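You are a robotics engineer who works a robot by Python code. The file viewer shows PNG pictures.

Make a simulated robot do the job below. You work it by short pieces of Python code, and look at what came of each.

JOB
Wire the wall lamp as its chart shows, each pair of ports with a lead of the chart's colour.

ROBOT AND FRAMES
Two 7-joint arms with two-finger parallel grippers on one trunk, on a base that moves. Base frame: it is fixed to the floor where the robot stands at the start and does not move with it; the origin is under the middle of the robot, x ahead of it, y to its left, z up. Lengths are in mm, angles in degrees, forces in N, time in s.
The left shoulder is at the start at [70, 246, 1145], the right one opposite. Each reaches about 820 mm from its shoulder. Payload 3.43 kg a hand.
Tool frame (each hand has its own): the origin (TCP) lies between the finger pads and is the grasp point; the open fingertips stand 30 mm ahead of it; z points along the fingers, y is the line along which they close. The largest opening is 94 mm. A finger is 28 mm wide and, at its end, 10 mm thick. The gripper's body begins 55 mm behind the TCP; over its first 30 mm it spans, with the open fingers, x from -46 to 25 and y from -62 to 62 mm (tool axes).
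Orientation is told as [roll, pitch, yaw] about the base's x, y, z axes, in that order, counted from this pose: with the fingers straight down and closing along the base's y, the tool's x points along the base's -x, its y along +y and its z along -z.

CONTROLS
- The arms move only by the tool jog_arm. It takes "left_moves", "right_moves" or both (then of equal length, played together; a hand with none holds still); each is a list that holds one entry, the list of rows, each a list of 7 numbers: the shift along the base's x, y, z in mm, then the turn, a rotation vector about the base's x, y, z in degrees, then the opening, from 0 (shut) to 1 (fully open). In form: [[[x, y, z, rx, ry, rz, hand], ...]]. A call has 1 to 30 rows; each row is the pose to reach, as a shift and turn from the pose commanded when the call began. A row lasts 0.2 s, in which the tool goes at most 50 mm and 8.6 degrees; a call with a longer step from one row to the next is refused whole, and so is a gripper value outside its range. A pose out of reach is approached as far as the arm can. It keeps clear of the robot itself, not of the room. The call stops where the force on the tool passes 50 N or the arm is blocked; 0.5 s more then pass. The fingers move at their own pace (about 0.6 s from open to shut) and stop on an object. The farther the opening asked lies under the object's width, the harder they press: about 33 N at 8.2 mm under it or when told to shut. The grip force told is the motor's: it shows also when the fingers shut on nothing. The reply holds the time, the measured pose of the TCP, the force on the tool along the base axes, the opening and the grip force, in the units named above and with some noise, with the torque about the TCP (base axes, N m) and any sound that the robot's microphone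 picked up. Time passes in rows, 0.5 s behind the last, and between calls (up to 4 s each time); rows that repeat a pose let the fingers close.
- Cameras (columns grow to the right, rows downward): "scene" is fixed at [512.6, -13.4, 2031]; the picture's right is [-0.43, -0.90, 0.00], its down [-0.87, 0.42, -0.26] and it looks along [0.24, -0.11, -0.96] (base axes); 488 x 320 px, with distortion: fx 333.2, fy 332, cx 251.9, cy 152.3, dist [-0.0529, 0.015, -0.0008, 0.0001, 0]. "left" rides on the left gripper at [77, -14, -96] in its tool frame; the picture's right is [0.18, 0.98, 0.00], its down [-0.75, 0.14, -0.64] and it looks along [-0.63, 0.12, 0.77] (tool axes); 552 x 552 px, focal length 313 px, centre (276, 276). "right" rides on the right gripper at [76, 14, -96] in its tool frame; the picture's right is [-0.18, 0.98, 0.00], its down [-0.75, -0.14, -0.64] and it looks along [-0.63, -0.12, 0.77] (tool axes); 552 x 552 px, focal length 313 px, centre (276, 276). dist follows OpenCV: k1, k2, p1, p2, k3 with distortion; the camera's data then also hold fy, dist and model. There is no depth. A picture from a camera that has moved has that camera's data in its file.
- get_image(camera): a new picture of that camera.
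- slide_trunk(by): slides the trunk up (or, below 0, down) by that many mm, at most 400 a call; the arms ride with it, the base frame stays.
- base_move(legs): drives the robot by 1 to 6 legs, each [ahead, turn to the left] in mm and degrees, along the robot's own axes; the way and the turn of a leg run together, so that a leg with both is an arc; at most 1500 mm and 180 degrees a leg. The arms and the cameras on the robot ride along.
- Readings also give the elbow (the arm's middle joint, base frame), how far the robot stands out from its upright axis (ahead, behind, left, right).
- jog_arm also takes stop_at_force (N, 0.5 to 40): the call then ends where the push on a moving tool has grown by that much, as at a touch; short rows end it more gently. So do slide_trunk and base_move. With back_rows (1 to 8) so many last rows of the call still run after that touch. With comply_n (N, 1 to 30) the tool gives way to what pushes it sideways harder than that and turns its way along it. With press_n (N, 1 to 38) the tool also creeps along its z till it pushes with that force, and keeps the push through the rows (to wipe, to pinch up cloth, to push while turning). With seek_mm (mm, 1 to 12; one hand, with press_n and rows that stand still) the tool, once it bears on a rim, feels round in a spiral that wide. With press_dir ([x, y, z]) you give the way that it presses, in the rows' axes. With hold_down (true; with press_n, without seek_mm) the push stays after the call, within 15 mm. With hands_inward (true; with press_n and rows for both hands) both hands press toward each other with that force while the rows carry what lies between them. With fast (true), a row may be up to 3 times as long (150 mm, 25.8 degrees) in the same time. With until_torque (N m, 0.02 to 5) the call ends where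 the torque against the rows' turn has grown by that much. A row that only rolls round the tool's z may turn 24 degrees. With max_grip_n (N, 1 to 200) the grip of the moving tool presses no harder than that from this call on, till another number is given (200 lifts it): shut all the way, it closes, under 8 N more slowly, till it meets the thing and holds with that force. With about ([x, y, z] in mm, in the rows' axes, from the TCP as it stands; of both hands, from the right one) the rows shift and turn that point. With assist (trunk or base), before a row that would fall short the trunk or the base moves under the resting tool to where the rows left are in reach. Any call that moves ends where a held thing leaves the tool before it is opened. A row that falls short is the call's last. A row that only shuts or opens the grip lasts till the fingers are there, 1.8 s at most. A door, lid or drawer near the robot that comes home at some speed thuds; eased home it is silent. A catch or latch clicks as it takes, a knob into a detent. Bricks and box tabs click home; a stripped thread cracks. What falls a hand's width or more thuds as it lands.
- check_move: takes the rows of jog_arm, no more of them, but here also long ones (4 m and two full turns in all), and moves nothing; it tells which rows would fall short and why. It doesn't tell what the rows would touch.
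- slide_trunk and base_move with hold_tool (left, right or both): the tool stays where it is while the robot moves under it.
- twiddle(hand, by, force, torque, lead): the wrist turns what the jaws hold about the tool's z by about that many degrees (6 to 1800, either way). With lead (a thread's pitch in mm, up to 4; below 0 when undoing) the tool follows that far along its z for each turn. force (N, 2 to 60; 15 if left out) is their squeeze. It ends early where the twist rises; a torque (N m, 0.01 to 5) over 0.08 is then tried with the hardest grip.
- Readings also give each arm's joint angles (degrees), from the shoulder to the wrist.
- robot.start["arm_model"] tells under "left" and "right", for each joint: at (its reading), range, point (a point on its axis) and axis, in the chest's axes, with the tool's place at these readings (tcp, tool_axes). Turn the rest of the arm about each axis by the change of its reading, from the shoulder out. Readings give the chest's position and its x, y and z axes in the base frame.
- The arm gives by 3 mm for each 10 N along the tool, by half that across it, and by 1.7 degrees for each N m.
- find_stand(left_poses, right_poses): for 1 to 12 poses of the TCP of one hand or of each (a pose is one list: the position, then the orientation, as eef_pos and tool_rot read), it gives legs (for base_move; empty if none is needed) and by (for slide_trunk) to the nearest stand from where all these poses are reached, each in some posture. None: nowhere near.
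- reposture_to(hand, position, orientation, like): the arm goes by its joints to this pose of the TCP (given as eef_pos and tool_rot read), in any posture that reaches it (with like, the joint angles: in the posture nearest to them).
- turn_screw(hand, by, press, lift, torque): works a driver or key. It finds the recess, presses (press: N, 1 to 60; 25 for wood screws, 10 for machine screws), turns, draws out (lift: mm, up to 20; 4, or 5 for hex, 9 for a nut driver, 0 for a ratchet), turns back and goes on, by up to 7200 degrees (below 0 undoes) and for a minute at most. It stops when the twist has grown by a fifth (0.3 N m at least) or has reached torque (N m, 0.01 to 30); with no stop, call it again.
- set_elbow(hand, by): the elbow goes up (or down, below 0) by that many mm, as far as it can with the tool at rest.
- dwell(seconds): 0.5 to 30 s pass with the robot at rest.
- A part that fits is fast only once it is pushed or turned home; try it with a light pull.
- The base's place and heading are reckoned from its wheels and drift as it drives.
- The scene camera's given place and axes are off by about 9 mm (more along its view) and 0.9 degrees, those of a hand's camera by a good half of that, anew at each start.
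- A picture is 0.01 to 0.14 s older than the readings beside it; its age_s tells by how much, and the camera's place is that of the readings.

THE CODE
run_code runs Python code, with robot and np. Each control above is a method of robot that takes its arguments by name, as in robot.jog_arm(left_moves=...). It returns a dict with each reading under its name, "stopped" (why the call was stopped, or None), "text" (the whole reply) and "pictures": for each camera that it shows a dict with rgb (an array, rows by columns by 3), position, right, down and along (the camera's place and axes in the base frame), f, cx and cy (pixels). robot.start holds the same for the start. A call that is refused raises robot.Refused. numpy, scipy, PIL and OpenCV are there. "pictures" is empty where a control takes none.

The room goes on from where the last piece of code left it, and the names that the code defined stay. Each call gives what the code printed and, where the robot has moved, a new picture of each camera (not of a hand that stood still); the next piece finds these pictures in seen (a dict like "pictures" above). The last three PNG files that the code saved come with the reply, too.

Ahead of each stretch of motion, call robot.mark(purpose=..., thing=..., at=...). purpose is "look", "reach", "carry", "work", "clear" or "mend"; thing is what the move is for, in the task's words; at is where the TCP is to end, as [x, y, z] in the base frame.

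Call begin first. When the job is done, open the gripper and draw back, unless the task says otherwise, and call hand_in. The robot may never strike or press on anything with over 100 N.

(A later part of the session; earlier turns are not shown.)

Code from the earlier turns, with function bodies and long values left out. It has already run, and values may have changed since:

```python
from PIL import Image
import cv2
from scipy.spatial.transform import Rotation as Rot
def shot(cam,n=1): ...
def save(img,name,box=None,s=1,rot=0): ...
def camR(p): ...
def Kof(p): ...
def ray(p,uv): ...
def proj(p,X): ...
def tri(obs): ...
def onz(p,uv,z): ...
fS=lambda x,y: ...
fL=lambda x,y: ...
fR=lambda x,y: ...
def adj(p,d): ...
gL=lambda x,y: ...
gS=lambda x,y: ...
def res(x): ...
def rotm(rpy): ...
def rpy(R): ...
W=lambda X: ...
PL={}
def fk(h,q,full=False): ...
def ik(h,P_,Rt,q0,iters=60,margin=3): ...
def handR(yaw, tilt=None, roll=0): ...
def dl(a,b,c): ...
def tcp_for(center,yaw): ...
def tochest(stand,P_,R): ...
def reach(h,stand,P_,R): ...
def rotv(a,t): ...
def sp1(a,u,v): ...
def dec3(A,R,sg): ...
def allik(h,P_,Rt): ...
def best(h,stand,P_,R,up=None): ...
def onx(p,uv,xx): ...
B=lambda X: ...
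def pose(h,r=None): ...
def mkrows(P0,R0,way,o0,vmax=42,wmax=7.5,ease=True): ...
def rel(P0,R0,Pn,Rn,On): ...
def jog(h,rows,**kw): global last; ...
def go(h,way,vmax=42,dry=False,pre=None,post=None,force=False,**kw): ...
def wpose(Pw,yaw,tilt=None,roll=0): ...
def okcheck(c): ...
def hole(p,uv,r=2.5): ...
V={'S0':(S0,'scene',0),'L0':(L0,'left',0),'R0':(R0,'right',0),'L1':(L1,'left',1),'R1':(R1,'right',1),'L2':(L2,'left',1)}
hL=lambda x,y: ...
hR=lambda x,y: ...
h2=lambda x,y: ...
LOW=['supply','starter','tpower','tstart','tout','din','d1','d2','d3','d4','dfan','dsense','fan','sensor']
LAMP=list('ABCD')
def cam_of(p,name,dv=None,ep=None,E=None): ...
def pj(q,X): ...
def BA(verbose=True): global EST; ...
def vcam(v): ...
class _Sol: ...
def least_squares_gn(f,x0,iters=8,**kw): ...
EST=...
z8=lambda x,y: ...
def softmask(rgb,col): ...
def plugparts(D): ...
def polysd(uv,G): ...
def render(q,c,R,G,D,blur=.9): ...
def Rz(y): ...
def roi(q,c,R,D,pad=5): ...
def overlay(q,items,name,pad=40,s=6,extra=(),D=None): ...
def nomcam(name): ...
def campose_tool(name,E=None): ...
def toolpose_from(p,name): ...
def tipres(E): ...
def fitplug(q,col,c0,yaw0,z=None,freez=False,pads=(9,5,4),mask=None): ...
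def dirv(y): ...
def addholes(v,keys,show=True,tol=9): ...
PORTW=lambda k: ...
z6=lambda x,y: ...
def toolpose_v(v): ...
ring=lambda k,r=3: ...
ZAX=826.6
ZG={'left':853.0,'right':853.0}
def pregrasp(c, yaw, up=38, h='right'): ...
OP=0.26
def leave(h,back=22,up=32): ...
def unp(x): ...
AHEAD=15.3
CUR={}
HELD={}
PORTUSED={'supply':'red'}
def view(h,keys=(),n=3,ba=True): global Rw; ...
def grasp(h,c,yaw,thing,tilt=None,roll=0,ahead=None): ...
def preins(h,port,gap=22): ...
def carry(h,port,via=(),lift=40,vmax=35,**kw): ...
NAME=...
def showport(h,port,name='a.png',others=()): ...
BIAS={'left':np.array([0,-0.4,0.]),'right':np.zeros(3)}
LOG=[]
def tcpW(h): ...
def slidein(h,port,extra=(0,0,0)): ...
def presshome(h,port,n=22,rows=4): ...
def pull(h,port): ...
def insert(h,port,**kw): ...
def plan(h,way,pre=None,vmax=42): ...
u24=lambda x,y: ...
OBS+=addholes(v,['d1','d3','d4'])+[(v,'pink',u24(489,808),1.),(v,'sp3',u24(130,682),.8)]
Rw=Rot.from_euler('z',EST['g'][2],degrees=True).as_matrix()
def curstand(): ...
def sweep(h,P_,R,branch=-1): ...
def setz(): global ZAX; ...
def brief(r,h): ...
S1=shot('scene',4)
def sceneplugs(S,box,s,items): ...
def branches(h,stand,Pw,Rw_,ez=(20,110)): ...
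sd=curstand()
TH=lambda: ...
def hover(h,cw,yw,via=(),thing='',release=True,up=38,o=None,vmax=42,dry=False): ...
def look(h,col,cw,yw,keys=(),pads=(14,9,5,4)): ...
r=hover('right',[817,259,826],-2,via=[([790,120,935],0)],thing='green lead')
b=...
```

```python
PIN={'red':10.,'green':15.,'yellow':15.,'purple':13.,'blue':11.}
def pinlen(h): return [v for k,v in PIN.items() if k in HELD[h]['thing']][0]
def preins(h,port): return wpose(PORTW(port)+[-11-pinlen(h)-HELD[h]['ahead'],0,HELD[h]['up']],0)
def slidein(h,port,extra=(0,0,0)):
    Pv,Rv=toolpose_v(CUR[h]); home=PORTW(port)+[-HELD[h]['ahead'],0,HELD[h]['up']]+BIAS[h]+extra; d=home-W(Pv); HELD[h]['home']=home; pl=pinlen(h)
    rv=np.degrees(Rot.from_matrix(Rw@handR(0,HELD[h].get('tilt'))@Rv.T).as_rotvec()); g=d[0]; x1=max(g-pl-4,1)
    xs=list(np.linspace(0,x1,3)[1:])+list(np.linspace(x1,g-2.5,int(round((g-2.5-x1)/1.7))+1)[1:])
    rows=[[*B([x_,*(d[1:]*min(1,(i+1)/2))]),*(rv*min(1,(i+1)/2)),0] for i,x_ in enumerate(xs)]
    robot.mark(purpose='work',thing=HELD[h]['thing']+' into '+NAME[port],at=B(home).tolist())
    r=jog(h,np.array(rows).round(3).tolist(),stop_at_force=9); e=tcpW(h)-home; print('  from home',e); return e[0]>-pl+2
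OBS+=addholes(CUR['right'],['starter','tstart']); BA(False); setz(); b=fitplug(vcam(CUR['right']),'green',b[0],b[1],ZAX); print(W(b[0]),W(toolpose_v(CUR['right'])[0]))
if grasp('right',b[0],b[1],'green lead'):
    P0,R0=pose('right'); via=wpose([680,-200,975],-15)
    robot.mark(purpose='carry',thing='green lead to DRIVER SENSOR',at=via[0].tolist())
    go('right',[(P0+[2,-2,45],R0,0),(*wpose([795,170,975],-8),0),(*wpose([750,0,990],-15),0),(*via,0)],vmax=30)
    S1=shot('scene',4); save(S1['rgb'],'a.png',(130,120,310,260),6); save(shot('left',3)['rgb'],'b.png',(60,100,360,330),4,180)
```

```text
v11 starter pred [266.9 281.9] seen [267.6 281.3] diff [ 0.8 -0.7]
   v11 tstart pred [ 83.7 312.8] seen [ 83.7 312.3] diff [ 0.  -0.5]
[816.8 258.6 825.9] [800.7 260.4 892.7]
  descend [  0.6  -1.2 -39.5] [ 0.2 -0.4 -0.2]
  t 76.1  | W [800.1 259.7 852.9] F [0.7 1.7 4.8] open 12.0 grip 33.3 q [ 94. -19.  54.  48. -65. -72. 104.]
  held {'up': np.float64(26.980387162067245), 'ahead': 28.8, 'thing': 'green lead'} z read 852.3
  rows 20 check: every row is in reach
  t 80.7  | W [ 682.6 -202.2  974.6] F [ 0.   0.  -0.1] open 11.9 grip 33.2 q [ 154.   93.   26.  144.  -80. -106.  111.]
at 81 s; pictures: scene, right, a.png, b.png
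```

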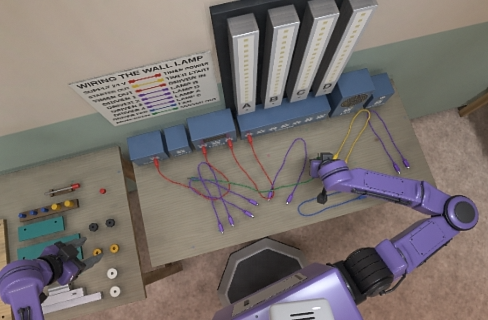

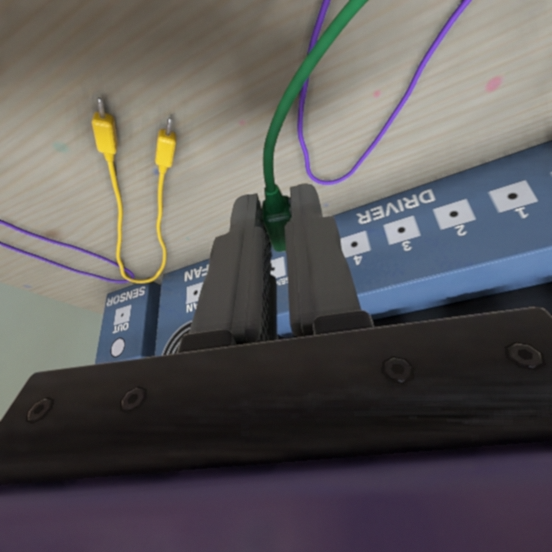

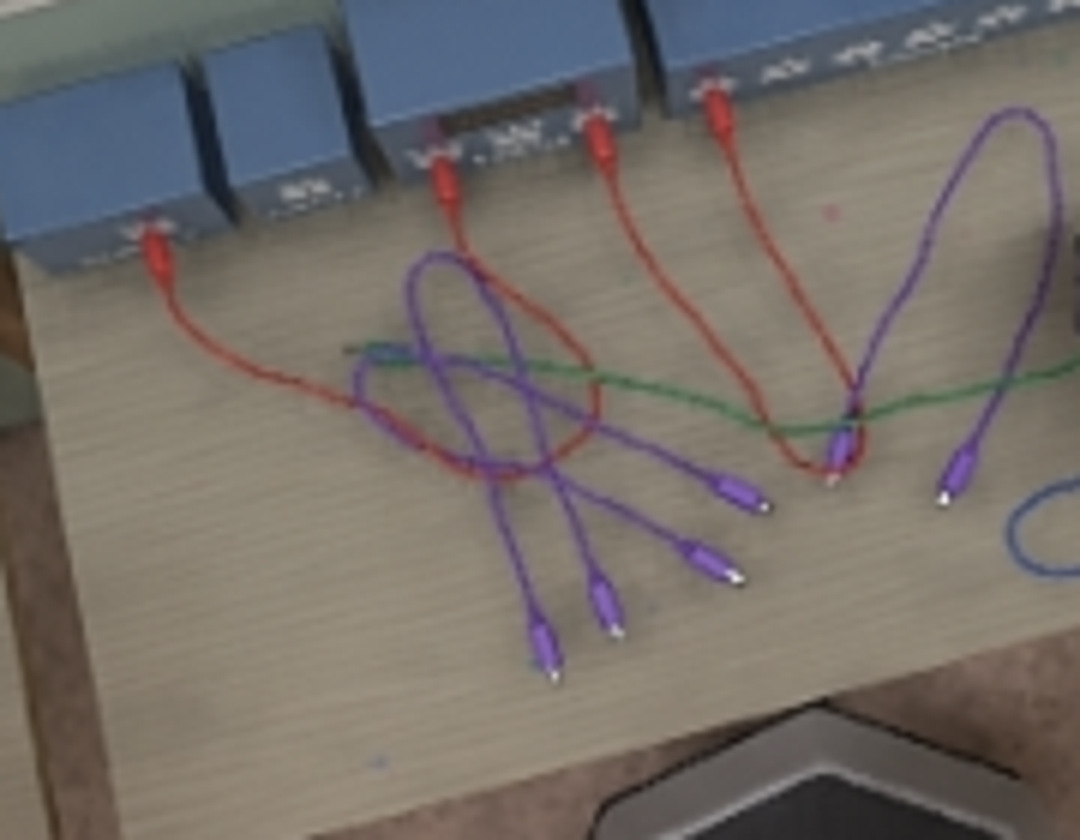

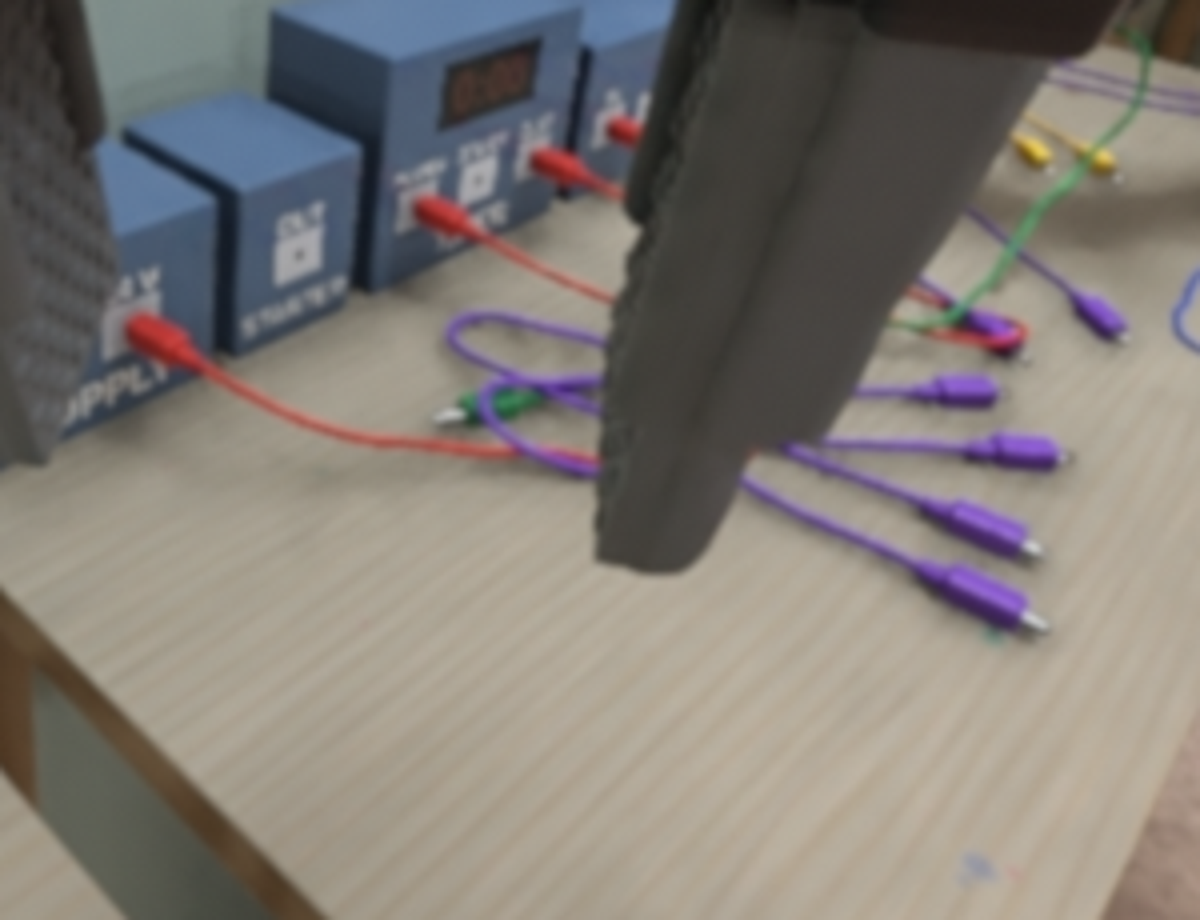

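```python
HELD['right']['up']=26.3
via=wpose([725,-400,950],-15)
robot.mark(purpose='carry',thing='green lead',at=via[0].tolist())
go('right',[(*via,0)],vmax=22)
S1=shot('scene',4); save(S1['rgb'],'a.png',(130,120,340,260),6); save(shot('left',3)['rgb'],'b.png',(60,100,360,330),3,180)
```

```text
rows 11 check: every row is in reach
  t 83.7  | W [ 723.1 -398.   949.4] F [ 0.4  1.1 -0.5] open 11.9 grip 33.1 q [ 149.  125.   45.  122.  -87. -112.   66.]
at 85 s; pictures: scene, right, a.png, b.png
```

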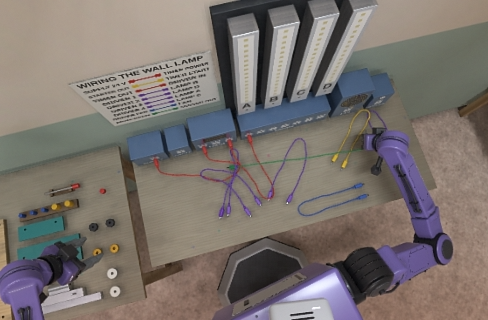

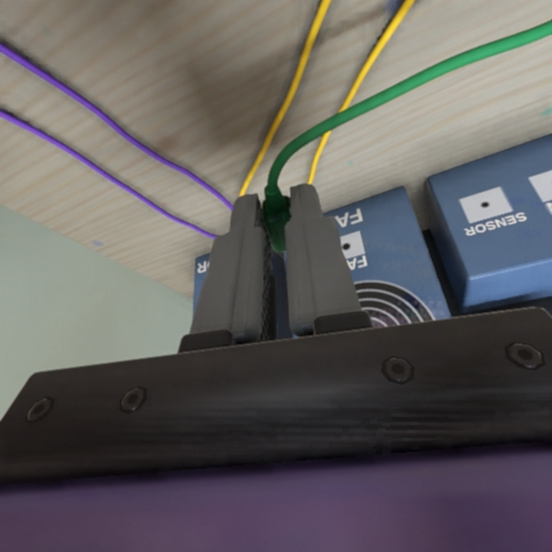

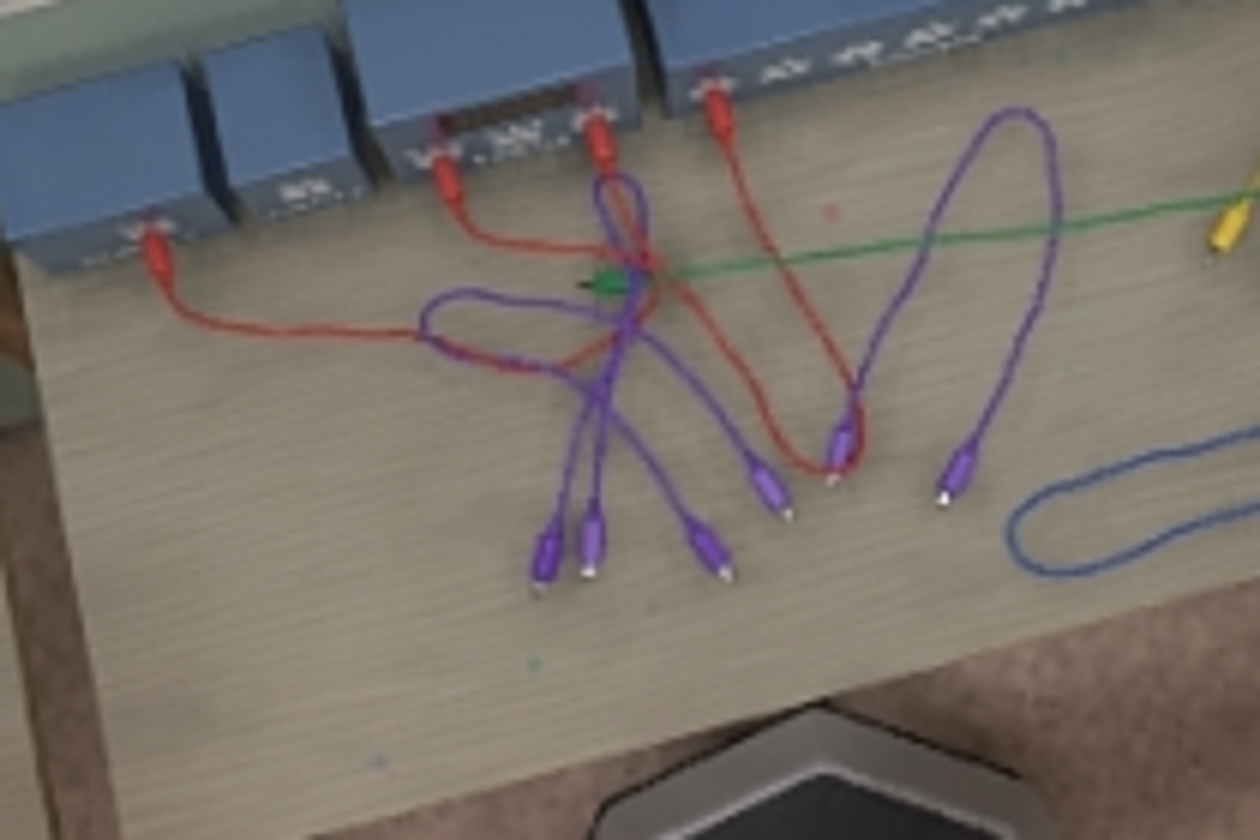

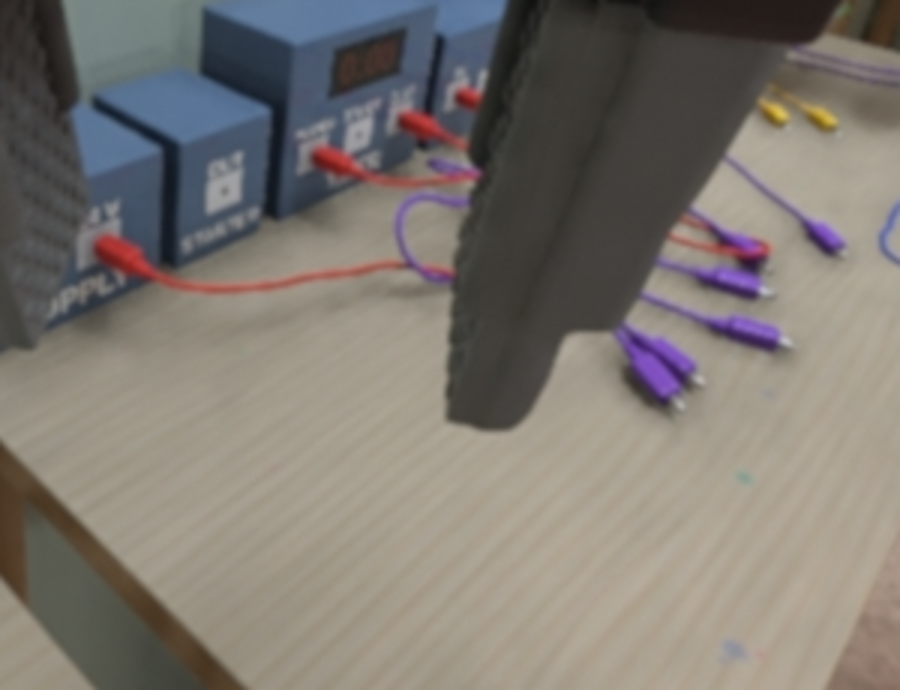

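```python
def topview(S,name,xr=(490,890),yr=(430,-640),s=1.4,z=None):
    sc=cam_of(S,'scene',None,EST['ep']); z=ZAX-2 if z is None else z
    ys,xs=np.meshgrid(np.arange(yr[0],yr[1],-1/s),np.arange(xr[1],xr[0],-1/s))
    uv=proj(sc,np.stack([xs,ys,np.full(xs.shape,z)],-1).reshape(-1,3)@Rw.T).reshape(*xs.shape,2).astype(np.float32)
    im=np.clip(cv2.remap(S['rgb'].astype(np.float32),uv[...,0],uv[...,1],cv2.INTER_CUBIC)*1.25,0,255).astype(np.uint8)
    for y in range(-600,500,100):
        for x in range(500,900,100):
            c=(int((yr[0]-y)*s),int((xr[1]-x)*s)); cv2.drawMarker(im,c,(255,255,255),cv2.MARKER_CROSS,7,1)
        cv2.putText(im,str(y),(int((yr[0]-y)*s)-15,im.shape[0]-4),0,.45,(255,255,255),1)
    for x in range(500,900,100): cv2.putText(im,str(x),(2,int((xr[1]-x)*s)),0,.45,(255,255,255),1)
    Image.fromarray(im).save(name)
S1=shot('scene',10); topview(S1,'a.png'); topview(S1,'b.png',(600,880),(260,-100),3.6)
```

```text
at 85 s; pictures: a.png, b.png
```

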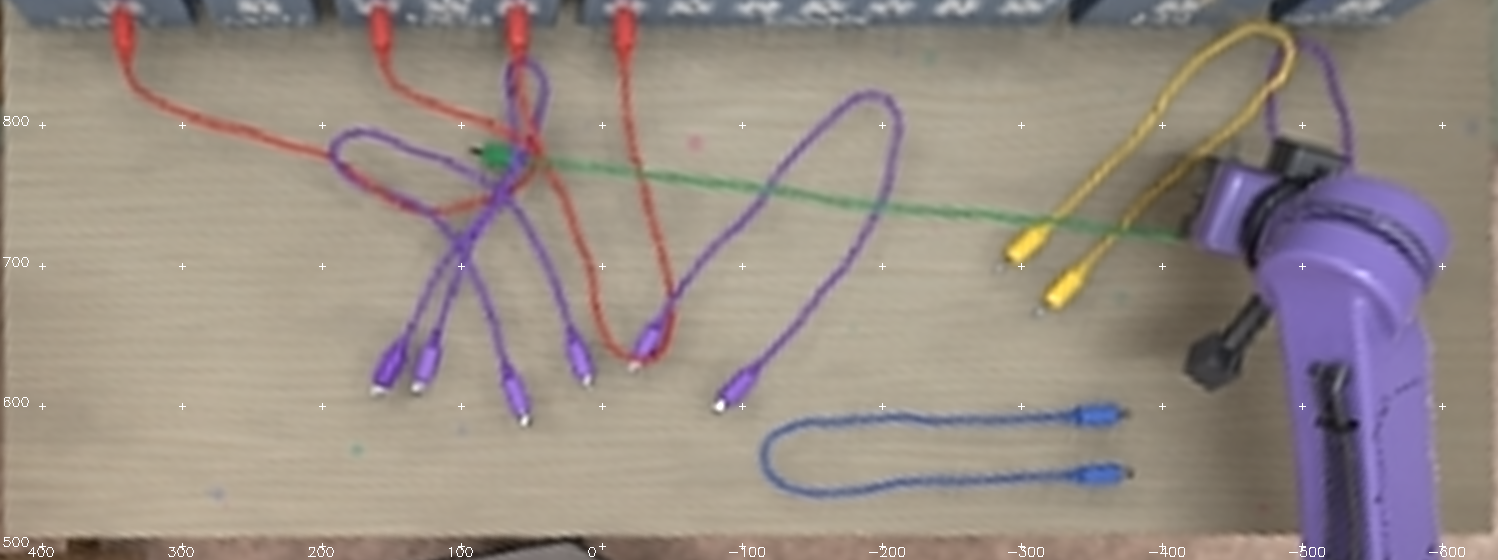

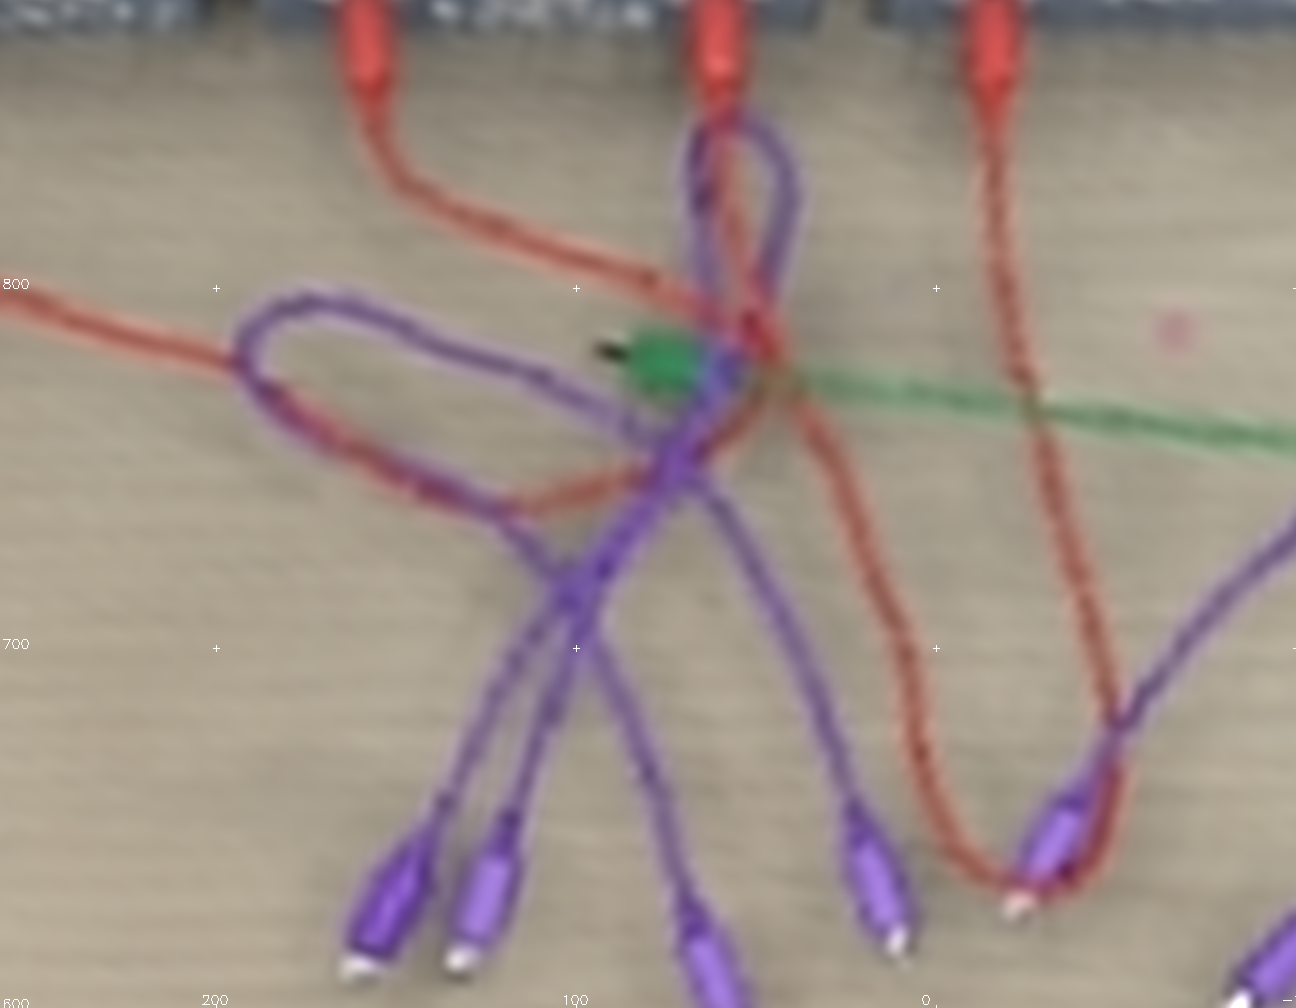

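```python
P0,R0=pose('right'); d=B([10,-65,85])
robot.mark(purpose='mend',thing='green lead, free its plug from the purple lead',at=(P0+d).tolist())
r=jog('right',[[*(d*i/22),0,0,0,0] for i in range(1,23)],stop_at_force=4)
S1=shot('scene',6); topview(S1,'a.png'); topview(S1,'b.png',(600,880),(260,-140),3); save(shot('left',3)['rgb'],'c.png',(60,100,360,330),3,180)
```

```text
t 88.8 STOP stopped in row 15 (right hand): the force on the tool changed by as much as was asked; the comm | W [ 729.2 -437.9  999.9] F [ 0.2  0.4 -0.1] open 11.9 grip 33.2 q [ 151.  120.   52.  116.  -77. -120.   64.]
at 89 s; pictures: scene, right, a.png, b.png, c.png
```

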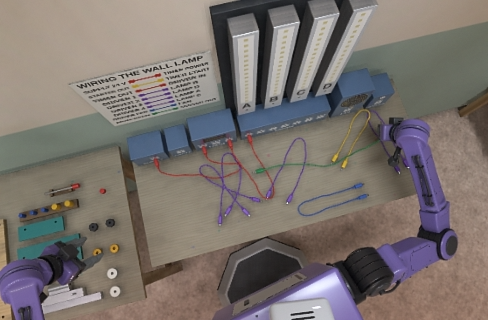

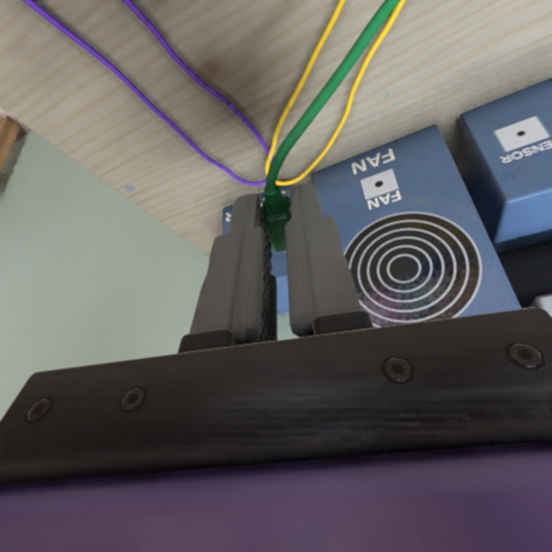

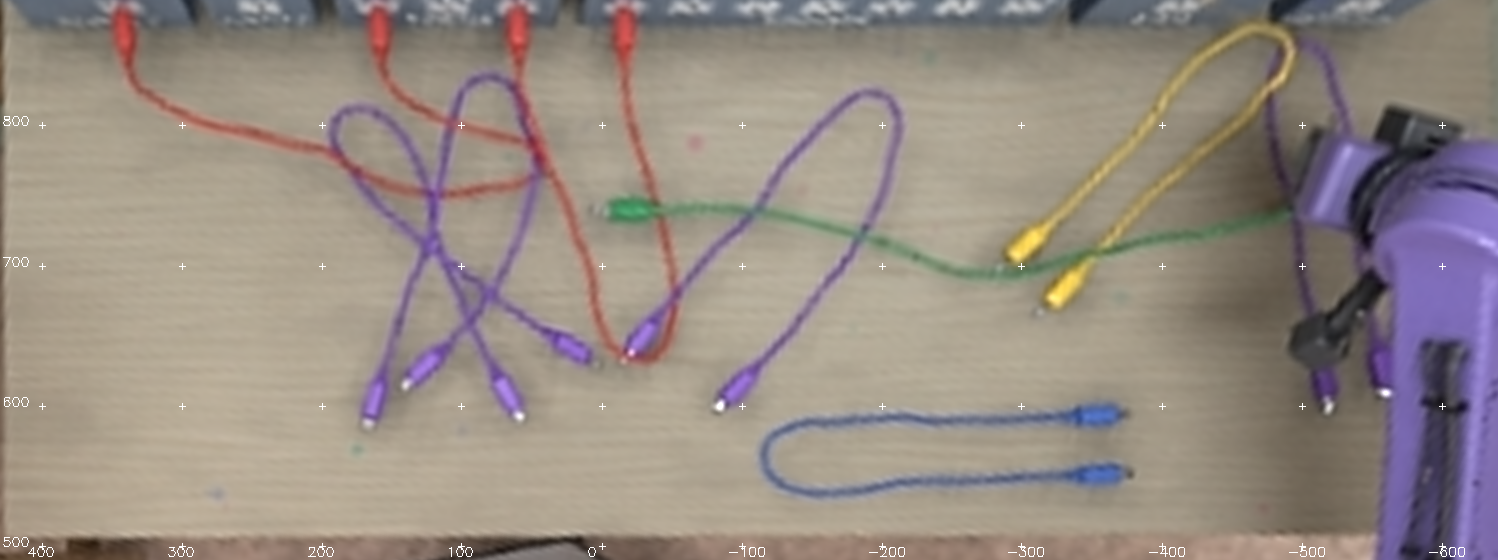

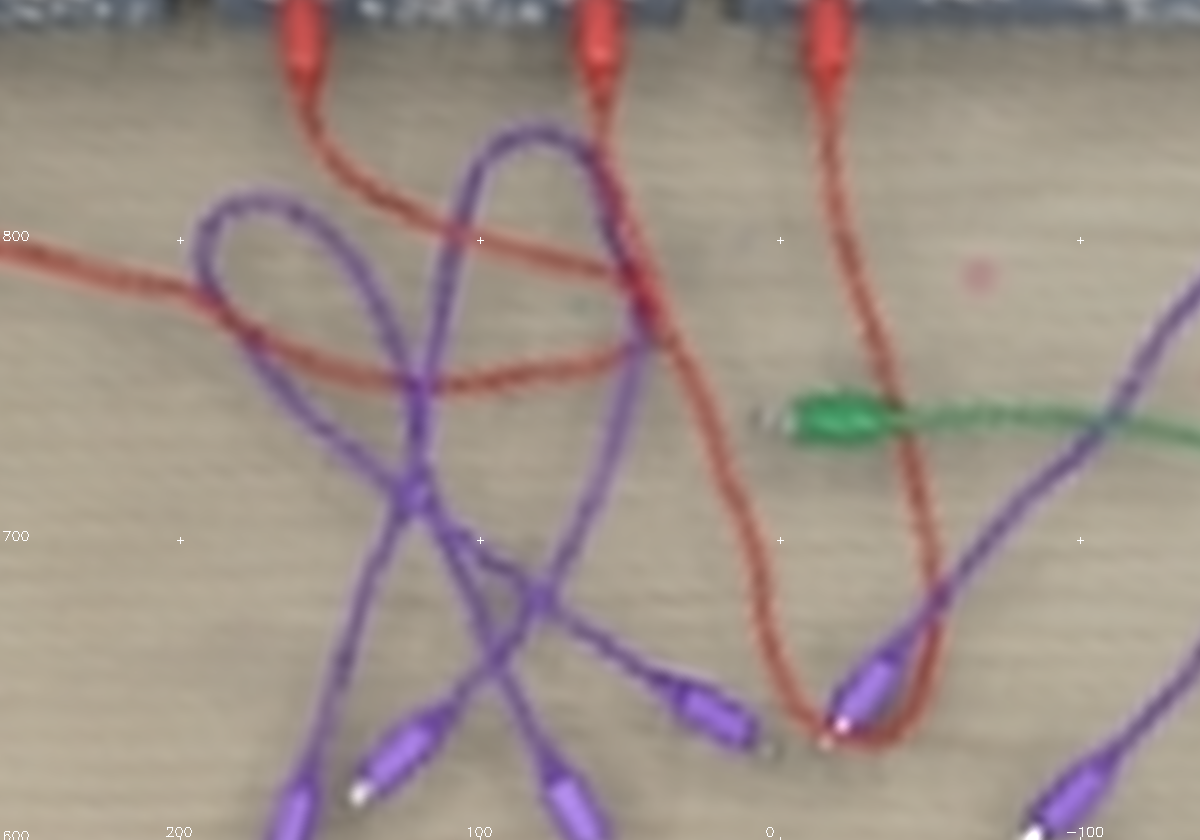

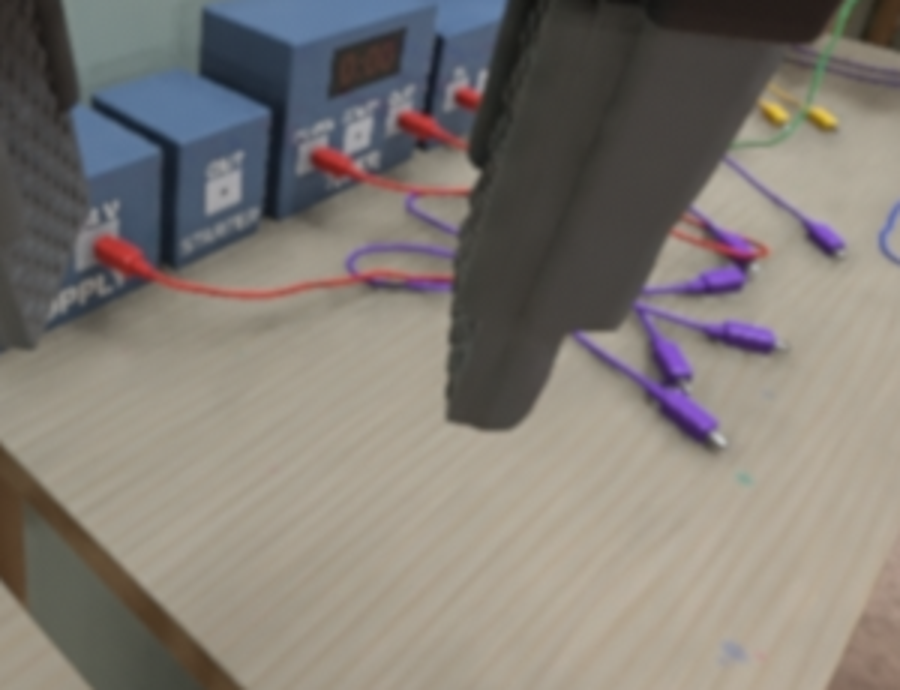

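```python
via=wpose([790,-542,935],0)
robot.mark(purpose='carry',thing='green lead to SENSOR OUT',at=preins('right','sensor')[0].tolist())
go('right',[(*wpose([770,-495,975],-6),0),(*via,0)],vmax=18)
S1=shot('scene',6); topview(S1,'a.png',(600,880),(100,-400),2.6)
```

```text
rows 9 check: every row is in reach
  t 91.1  | W [ 790.8 -543.1  937.6] F [ 0.8 -1.  -0.8] open 11.9 grip 32.5 q [150. 107.  41.  82. -76. -89.  17.]
at 91 s; pictures: scene, right, a.png
```

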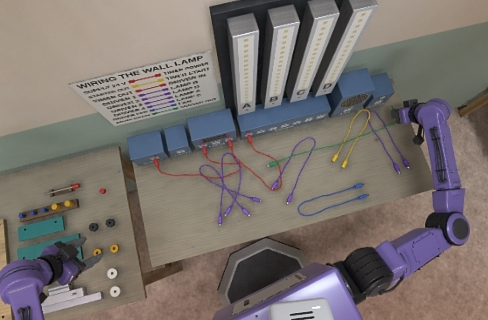

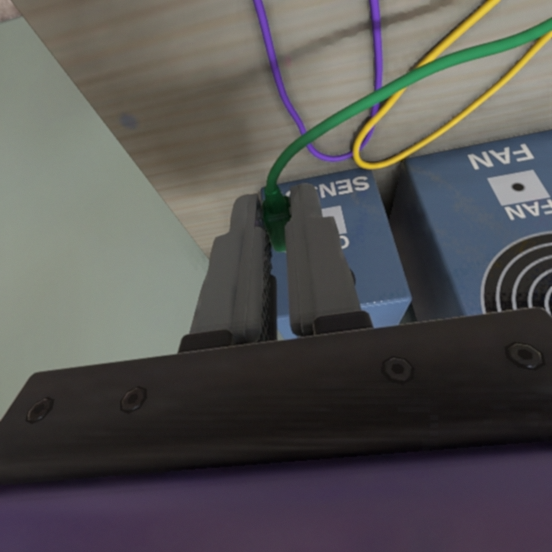

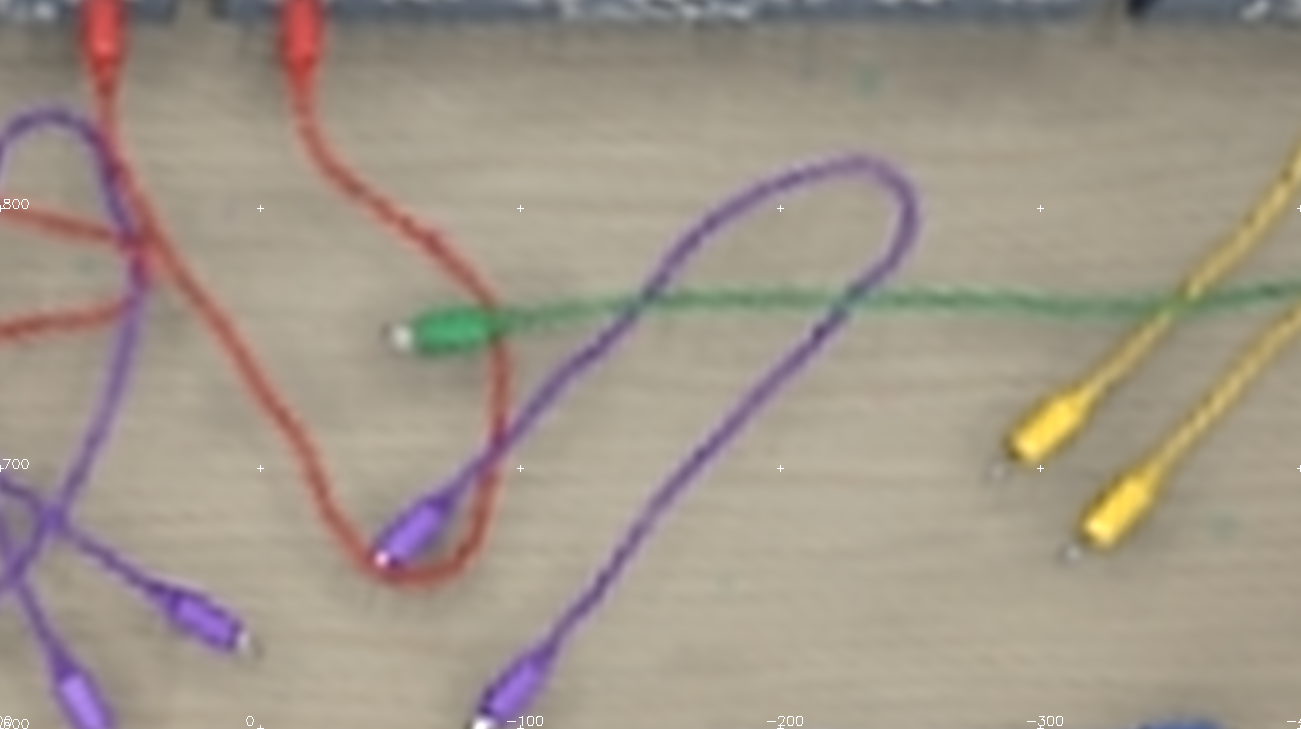

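```python
def preins(h,port,side=0): return wpose(PORTW(port)+[-11-pinlen(h)-HELD[h]['ahead']-abs(side)*.6,side,HELD[h]['up']],0)
tgt=preins('right','sensor',6)
robot.mark(purpose='carry',thing='green lead to SENSOR OUT',at=tgt[0].tolist())
go('right',[(*tgt,0)],vmax=22)
view('right',['sensor','fan']); showport('right','sensor')
```

```text
rows 4 check: every row is in reach
  t 92.7  | W [ 815.6 -512.4  888. ] F [-0.1 -0.4 -0.1] open 11.9 grip 33.6 q [146.  99.  29.  81. -76. -72.  16.]
   v12 sensor pred [279.4 273.9] seen [270.5 282.2] diff [-8.9  8.3]
   v12 fan pred [516.4 238.5] seen [518.  239.2] diff [1.6 0.7]
  view v12 TCP W [ 815.  -512.1  887.8] rpy [ -0.2 -23.  -10.1] corr [-0.1 -0.2 -0.3]
  port - plug shoulder (W): [27.8 -7.4  3.8]
at 93 s; pictures: scene, right, a.png
```

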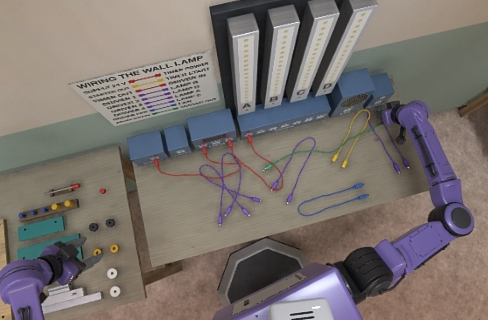

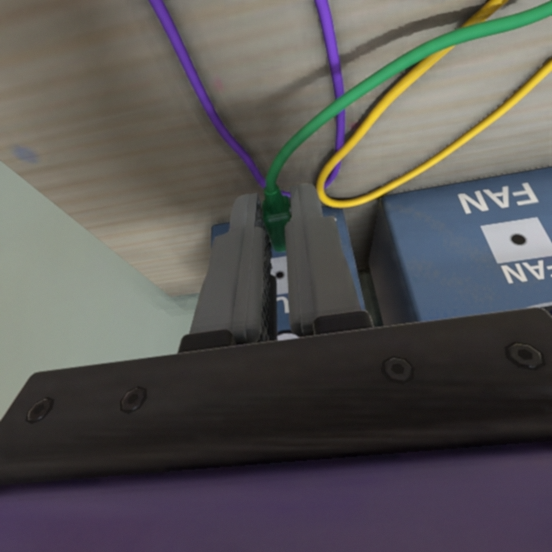

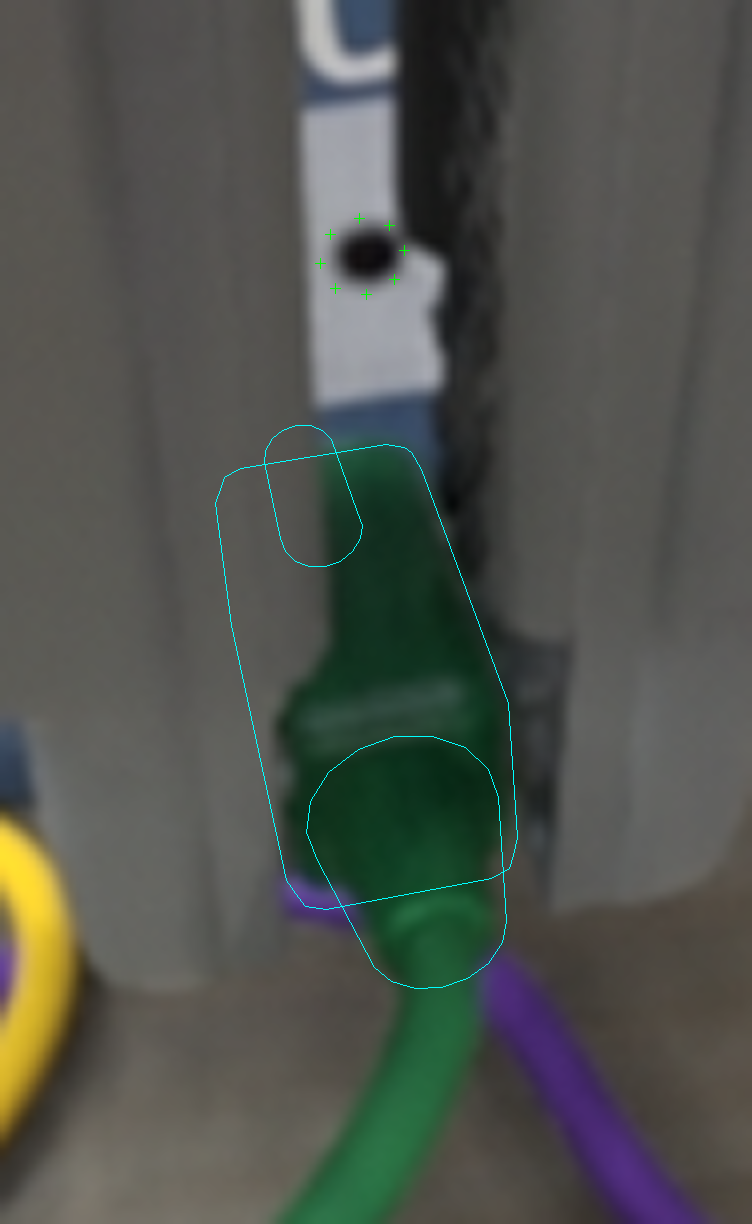

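```python
v=CUR['right']; u=hole(V[v][0],[279,274],4.6); print(u); OBS.append((v,'sensor',u,.35)); BA(False); Rw=Rot.from_euler('z',EST['g'][2],degrees=True).as_matrix(); print(PORTW('sensor'),W(toolpose_v(v)[0]))
def slidein(h,port,extra=(0,0,0)):
    Pv,Rv=toolpose_v(CUR[h]); home=PORTW(port)+[-HELD[h]['ahead'],0,HELD[h]['up']]+BIAS[h]+extra; d=home-W(Pv); HELD[h]['home']=home; pl=pinlen(h)
    rv=np.degrees(Rot.from_matrix(Rw@handR(0,HELD[h].get('tilt'))@Rv.T).as_rotvec()); g=d[0]; x1=max(g-pl-4.5,1)
    xs=list(np.linspace(0,x1,3)[1:])+list(np.linspace(x1,g-2.5,int(round((g-2.5-x1)/1.7))+1)[1:])
    rows=[[*B([x_,*(d[1:]*min(1,(i+1)*.7))]),*(rv*min(1,(i+1)*.7)),0] for i,x_ in enumerate(xs)]
    robot.mark(purpose='work',thing=HELD[h]['thing']+' into '+NAME[port],at=B(home).tolist())
    r=jog(h,np.array(rows).round(3).tolist(),stop_at_force=9); e=tcpW(h)-home; print('  from home',e); return e[0]>-pl+2
insert('right','sensor')
S1=shot('scene',6); topview(S1,'a.png',(600,880),(100,-400),2.6)
```

```text
[279.3 274.6]
[ 871.6 -519.9  865.3] [ 815.1 -512.1  887.7]
  t 95.8  | W [ 835.6 -520.7  891.5] F [-3.6  0.6 -2.3] open 11.9 grip 33.0 q [144.  87.  20.  74. -64. -62.  10.]
  from home [-6.5 -1.   0.2]
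  t 97.0  | W [ 843.3 -522.3  891.2] F [-7.6  1.3 -1.7] open 11.9 grip 32.8 q [140.  83.  20.  72. -59. -59.   8.]
   > heard: snap
  from home [-0.  -0.6  0.1]
  t 99.0 STOP stopped in row 6 (right hand): the force on the tool changed by as much as was asked; the comma | W [ 843.  -522.2  890.8] F [ 2.4  0.6 -3.4] open 11.9 grip 33.3 q [142.  85.  20.  73. -62. -60.   9.]
  after pull: moved [-0.  -0.7  0.3] F [ 2.4  0.6 -3.4]
HOLDS
at 99 s; pictures: scene, right, a.png
```

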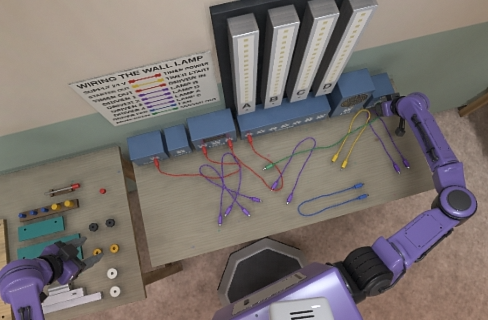

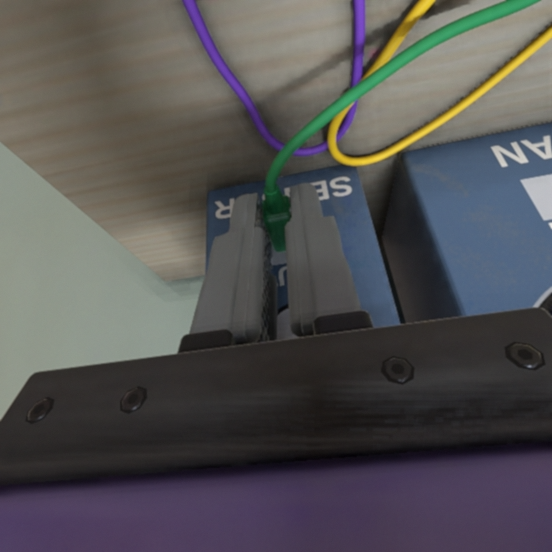

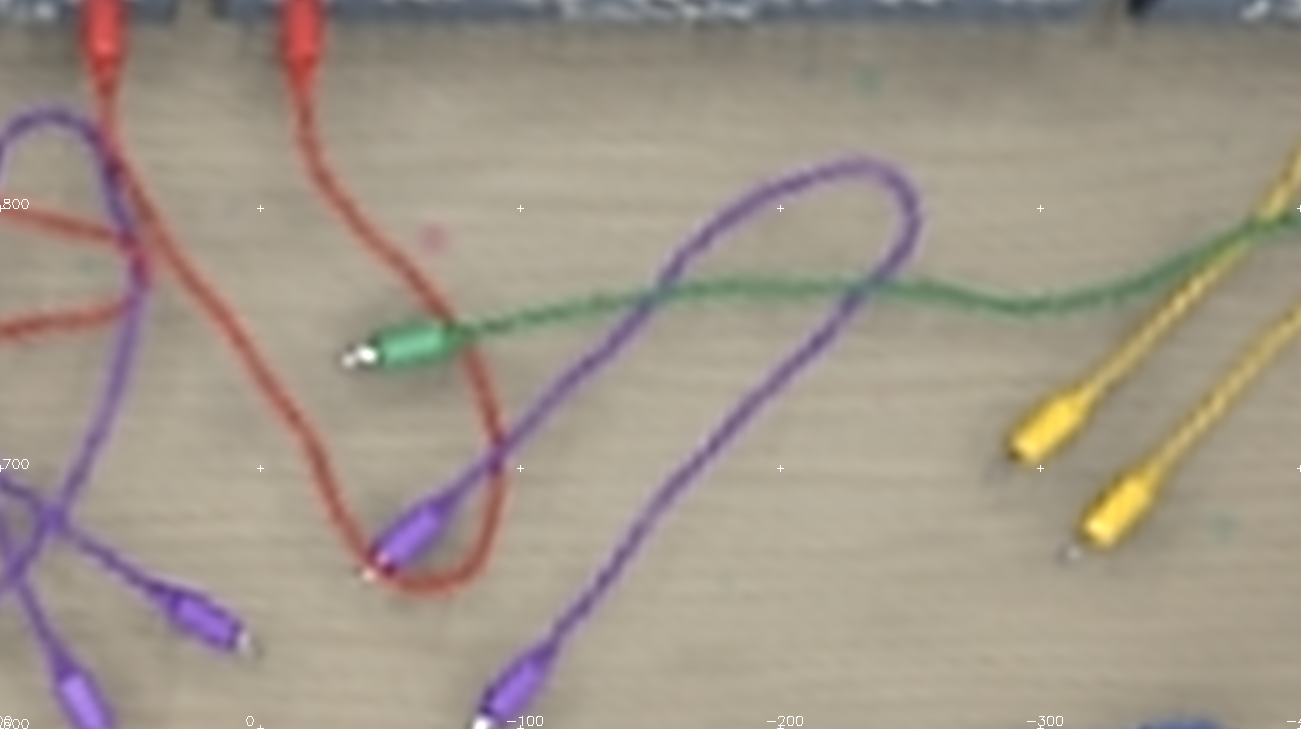

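```python
BIAS['right']=np.array([0,0.3,-0.6])
r=hover('right',[747,-58,826],100,via=[([775,-380,965],30),([755,-170,945],80)],thing='green lead, other plug')
if r and not r['stopped']: b=look('right','green',[747,-58,826],100)
```

```text
rows 17 check: every row is in reach
  t 103.2  | W [747.6 -72.4 892.1] F [-0.4 -1.1  0.1] open 24.8 grip 0.1 q [122.  53.  39. 109. -42. -55. -44.]
  view v13 TCP W [747.4 -72.  891.9] rpy [ -0.  -22.9  89.3] corr [0. 0. 0.]
  plug W [746.2 -54.5 826. ] yaw 102.7 rms 0.105
at 103 s; pictures: scene, right, a.png, b.png
```

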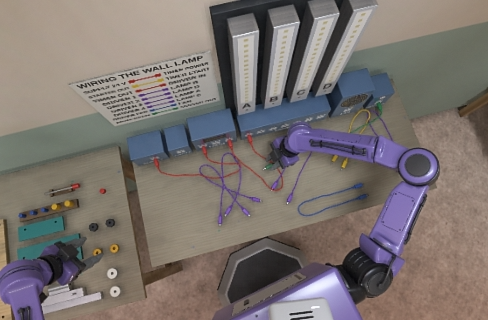

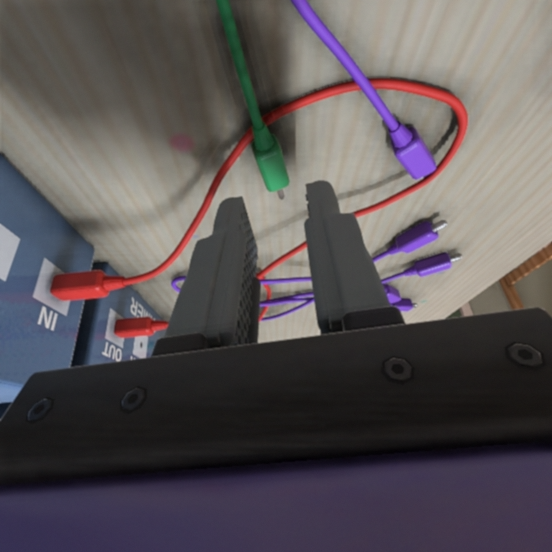

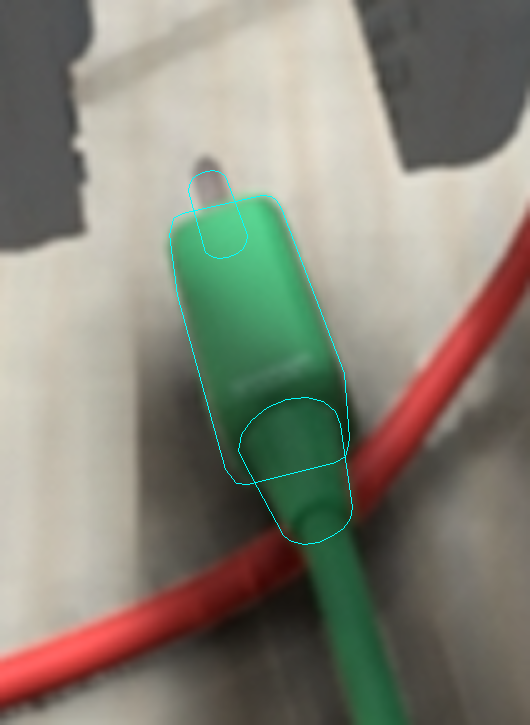

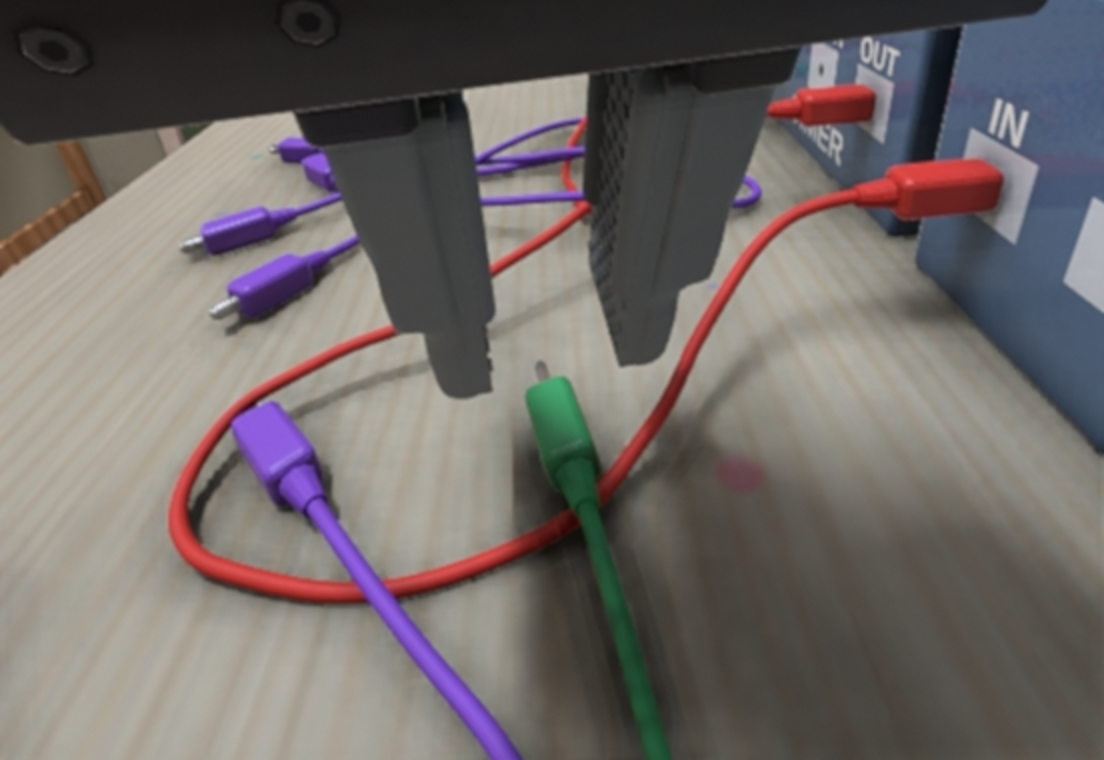

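```python
q=vcam(CUR['right']); u2=lambda x,y:np.array([552-(x+.5)/2-.5,380-(y+.5)/2-.5])
for uv,z in [((500,555),2),((560,528),2),((608,485),2.5),((630,455),4),((660,412),7),((680,378),10)]:
    print('red (along,left)',((onz(q,u2(*uv),ZAX-6.2+z)-b[0])@Rz(b[1]))[:2])
Pv,Rv=toolpose_v(CUR['right']); yw=b[1]; Pt=np.array([b[0][0],b[0][1],ZG['right']+1.3])-AHEAD*dirv(yw); Rg=handR(yw)
d=Pt+17*dirv(yw)-Pv; rv=np.degrees(Rot.from_matrix(Rg@Rv.T).as_rotvec()); o=0.22
robot.mark(purpose='reach',thing='green lead, other plug',at=Pt.tolist())
rows=[[d[0]*a,d[1]*a,d[2]*f,*(rv*a),o] for a,f in ((.6,.2),(1,.45),(1,.7),(1,.88),(1,.97),(1,1))]
r=jog('right',np.array(rows).round(3).tolist())
if not r['stopped'] and r['right_contact_force'][2]<3:
    r=jog('right',[[*(-dirv(yw)*18*i/7),0,0,0,o] for i in range(1,8)],stop_at_force=4)
v=view('right'); q=vcam(v); Pv,Rv=toolpose_v(v); b=fitplug(q,'green',b[0],b[1],ZAX); print('rel',(b[0]-Pv)@Rz(yw),b[1]-yw,b[2])
overlay(q,[(b[0],Rz(b[1]))],'a.png',45,6)
```

```text
red (along,left) [-26.1  20.2]
red (along,left) [-23.6   6.1]
red (along,left) [-16.3  -7.5]
red (along,left) [-10.8 -15. ]
red (along,left) [ -2.7 -26.2]
red (along,left) [  4.2 -34.7]
  t 104.7  | W [745.3 -52.3 857.3] F [ 0.9 -0.4  0.3] open 20.8 grip 0.0 q [114.  49.  41. 106. -44. -50. -46.]
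  t 106.6  | W [749.9 -68.8 854.6] F [-0.4  0.4  1.1] open 20.8 grip 0.1 q [114.  51.  41. 105. -43. -52. -49.]
  view v14 TCP W [750.  -68.9 854.4] rpy [  0.1 -22.9  91.9] corr [0. 0. 0.]
rel [  7.3  -1.3 -28.4] 0.9044441614696836 0.10420722204134214
at 107 s; pictures: scene, right, a.png
```

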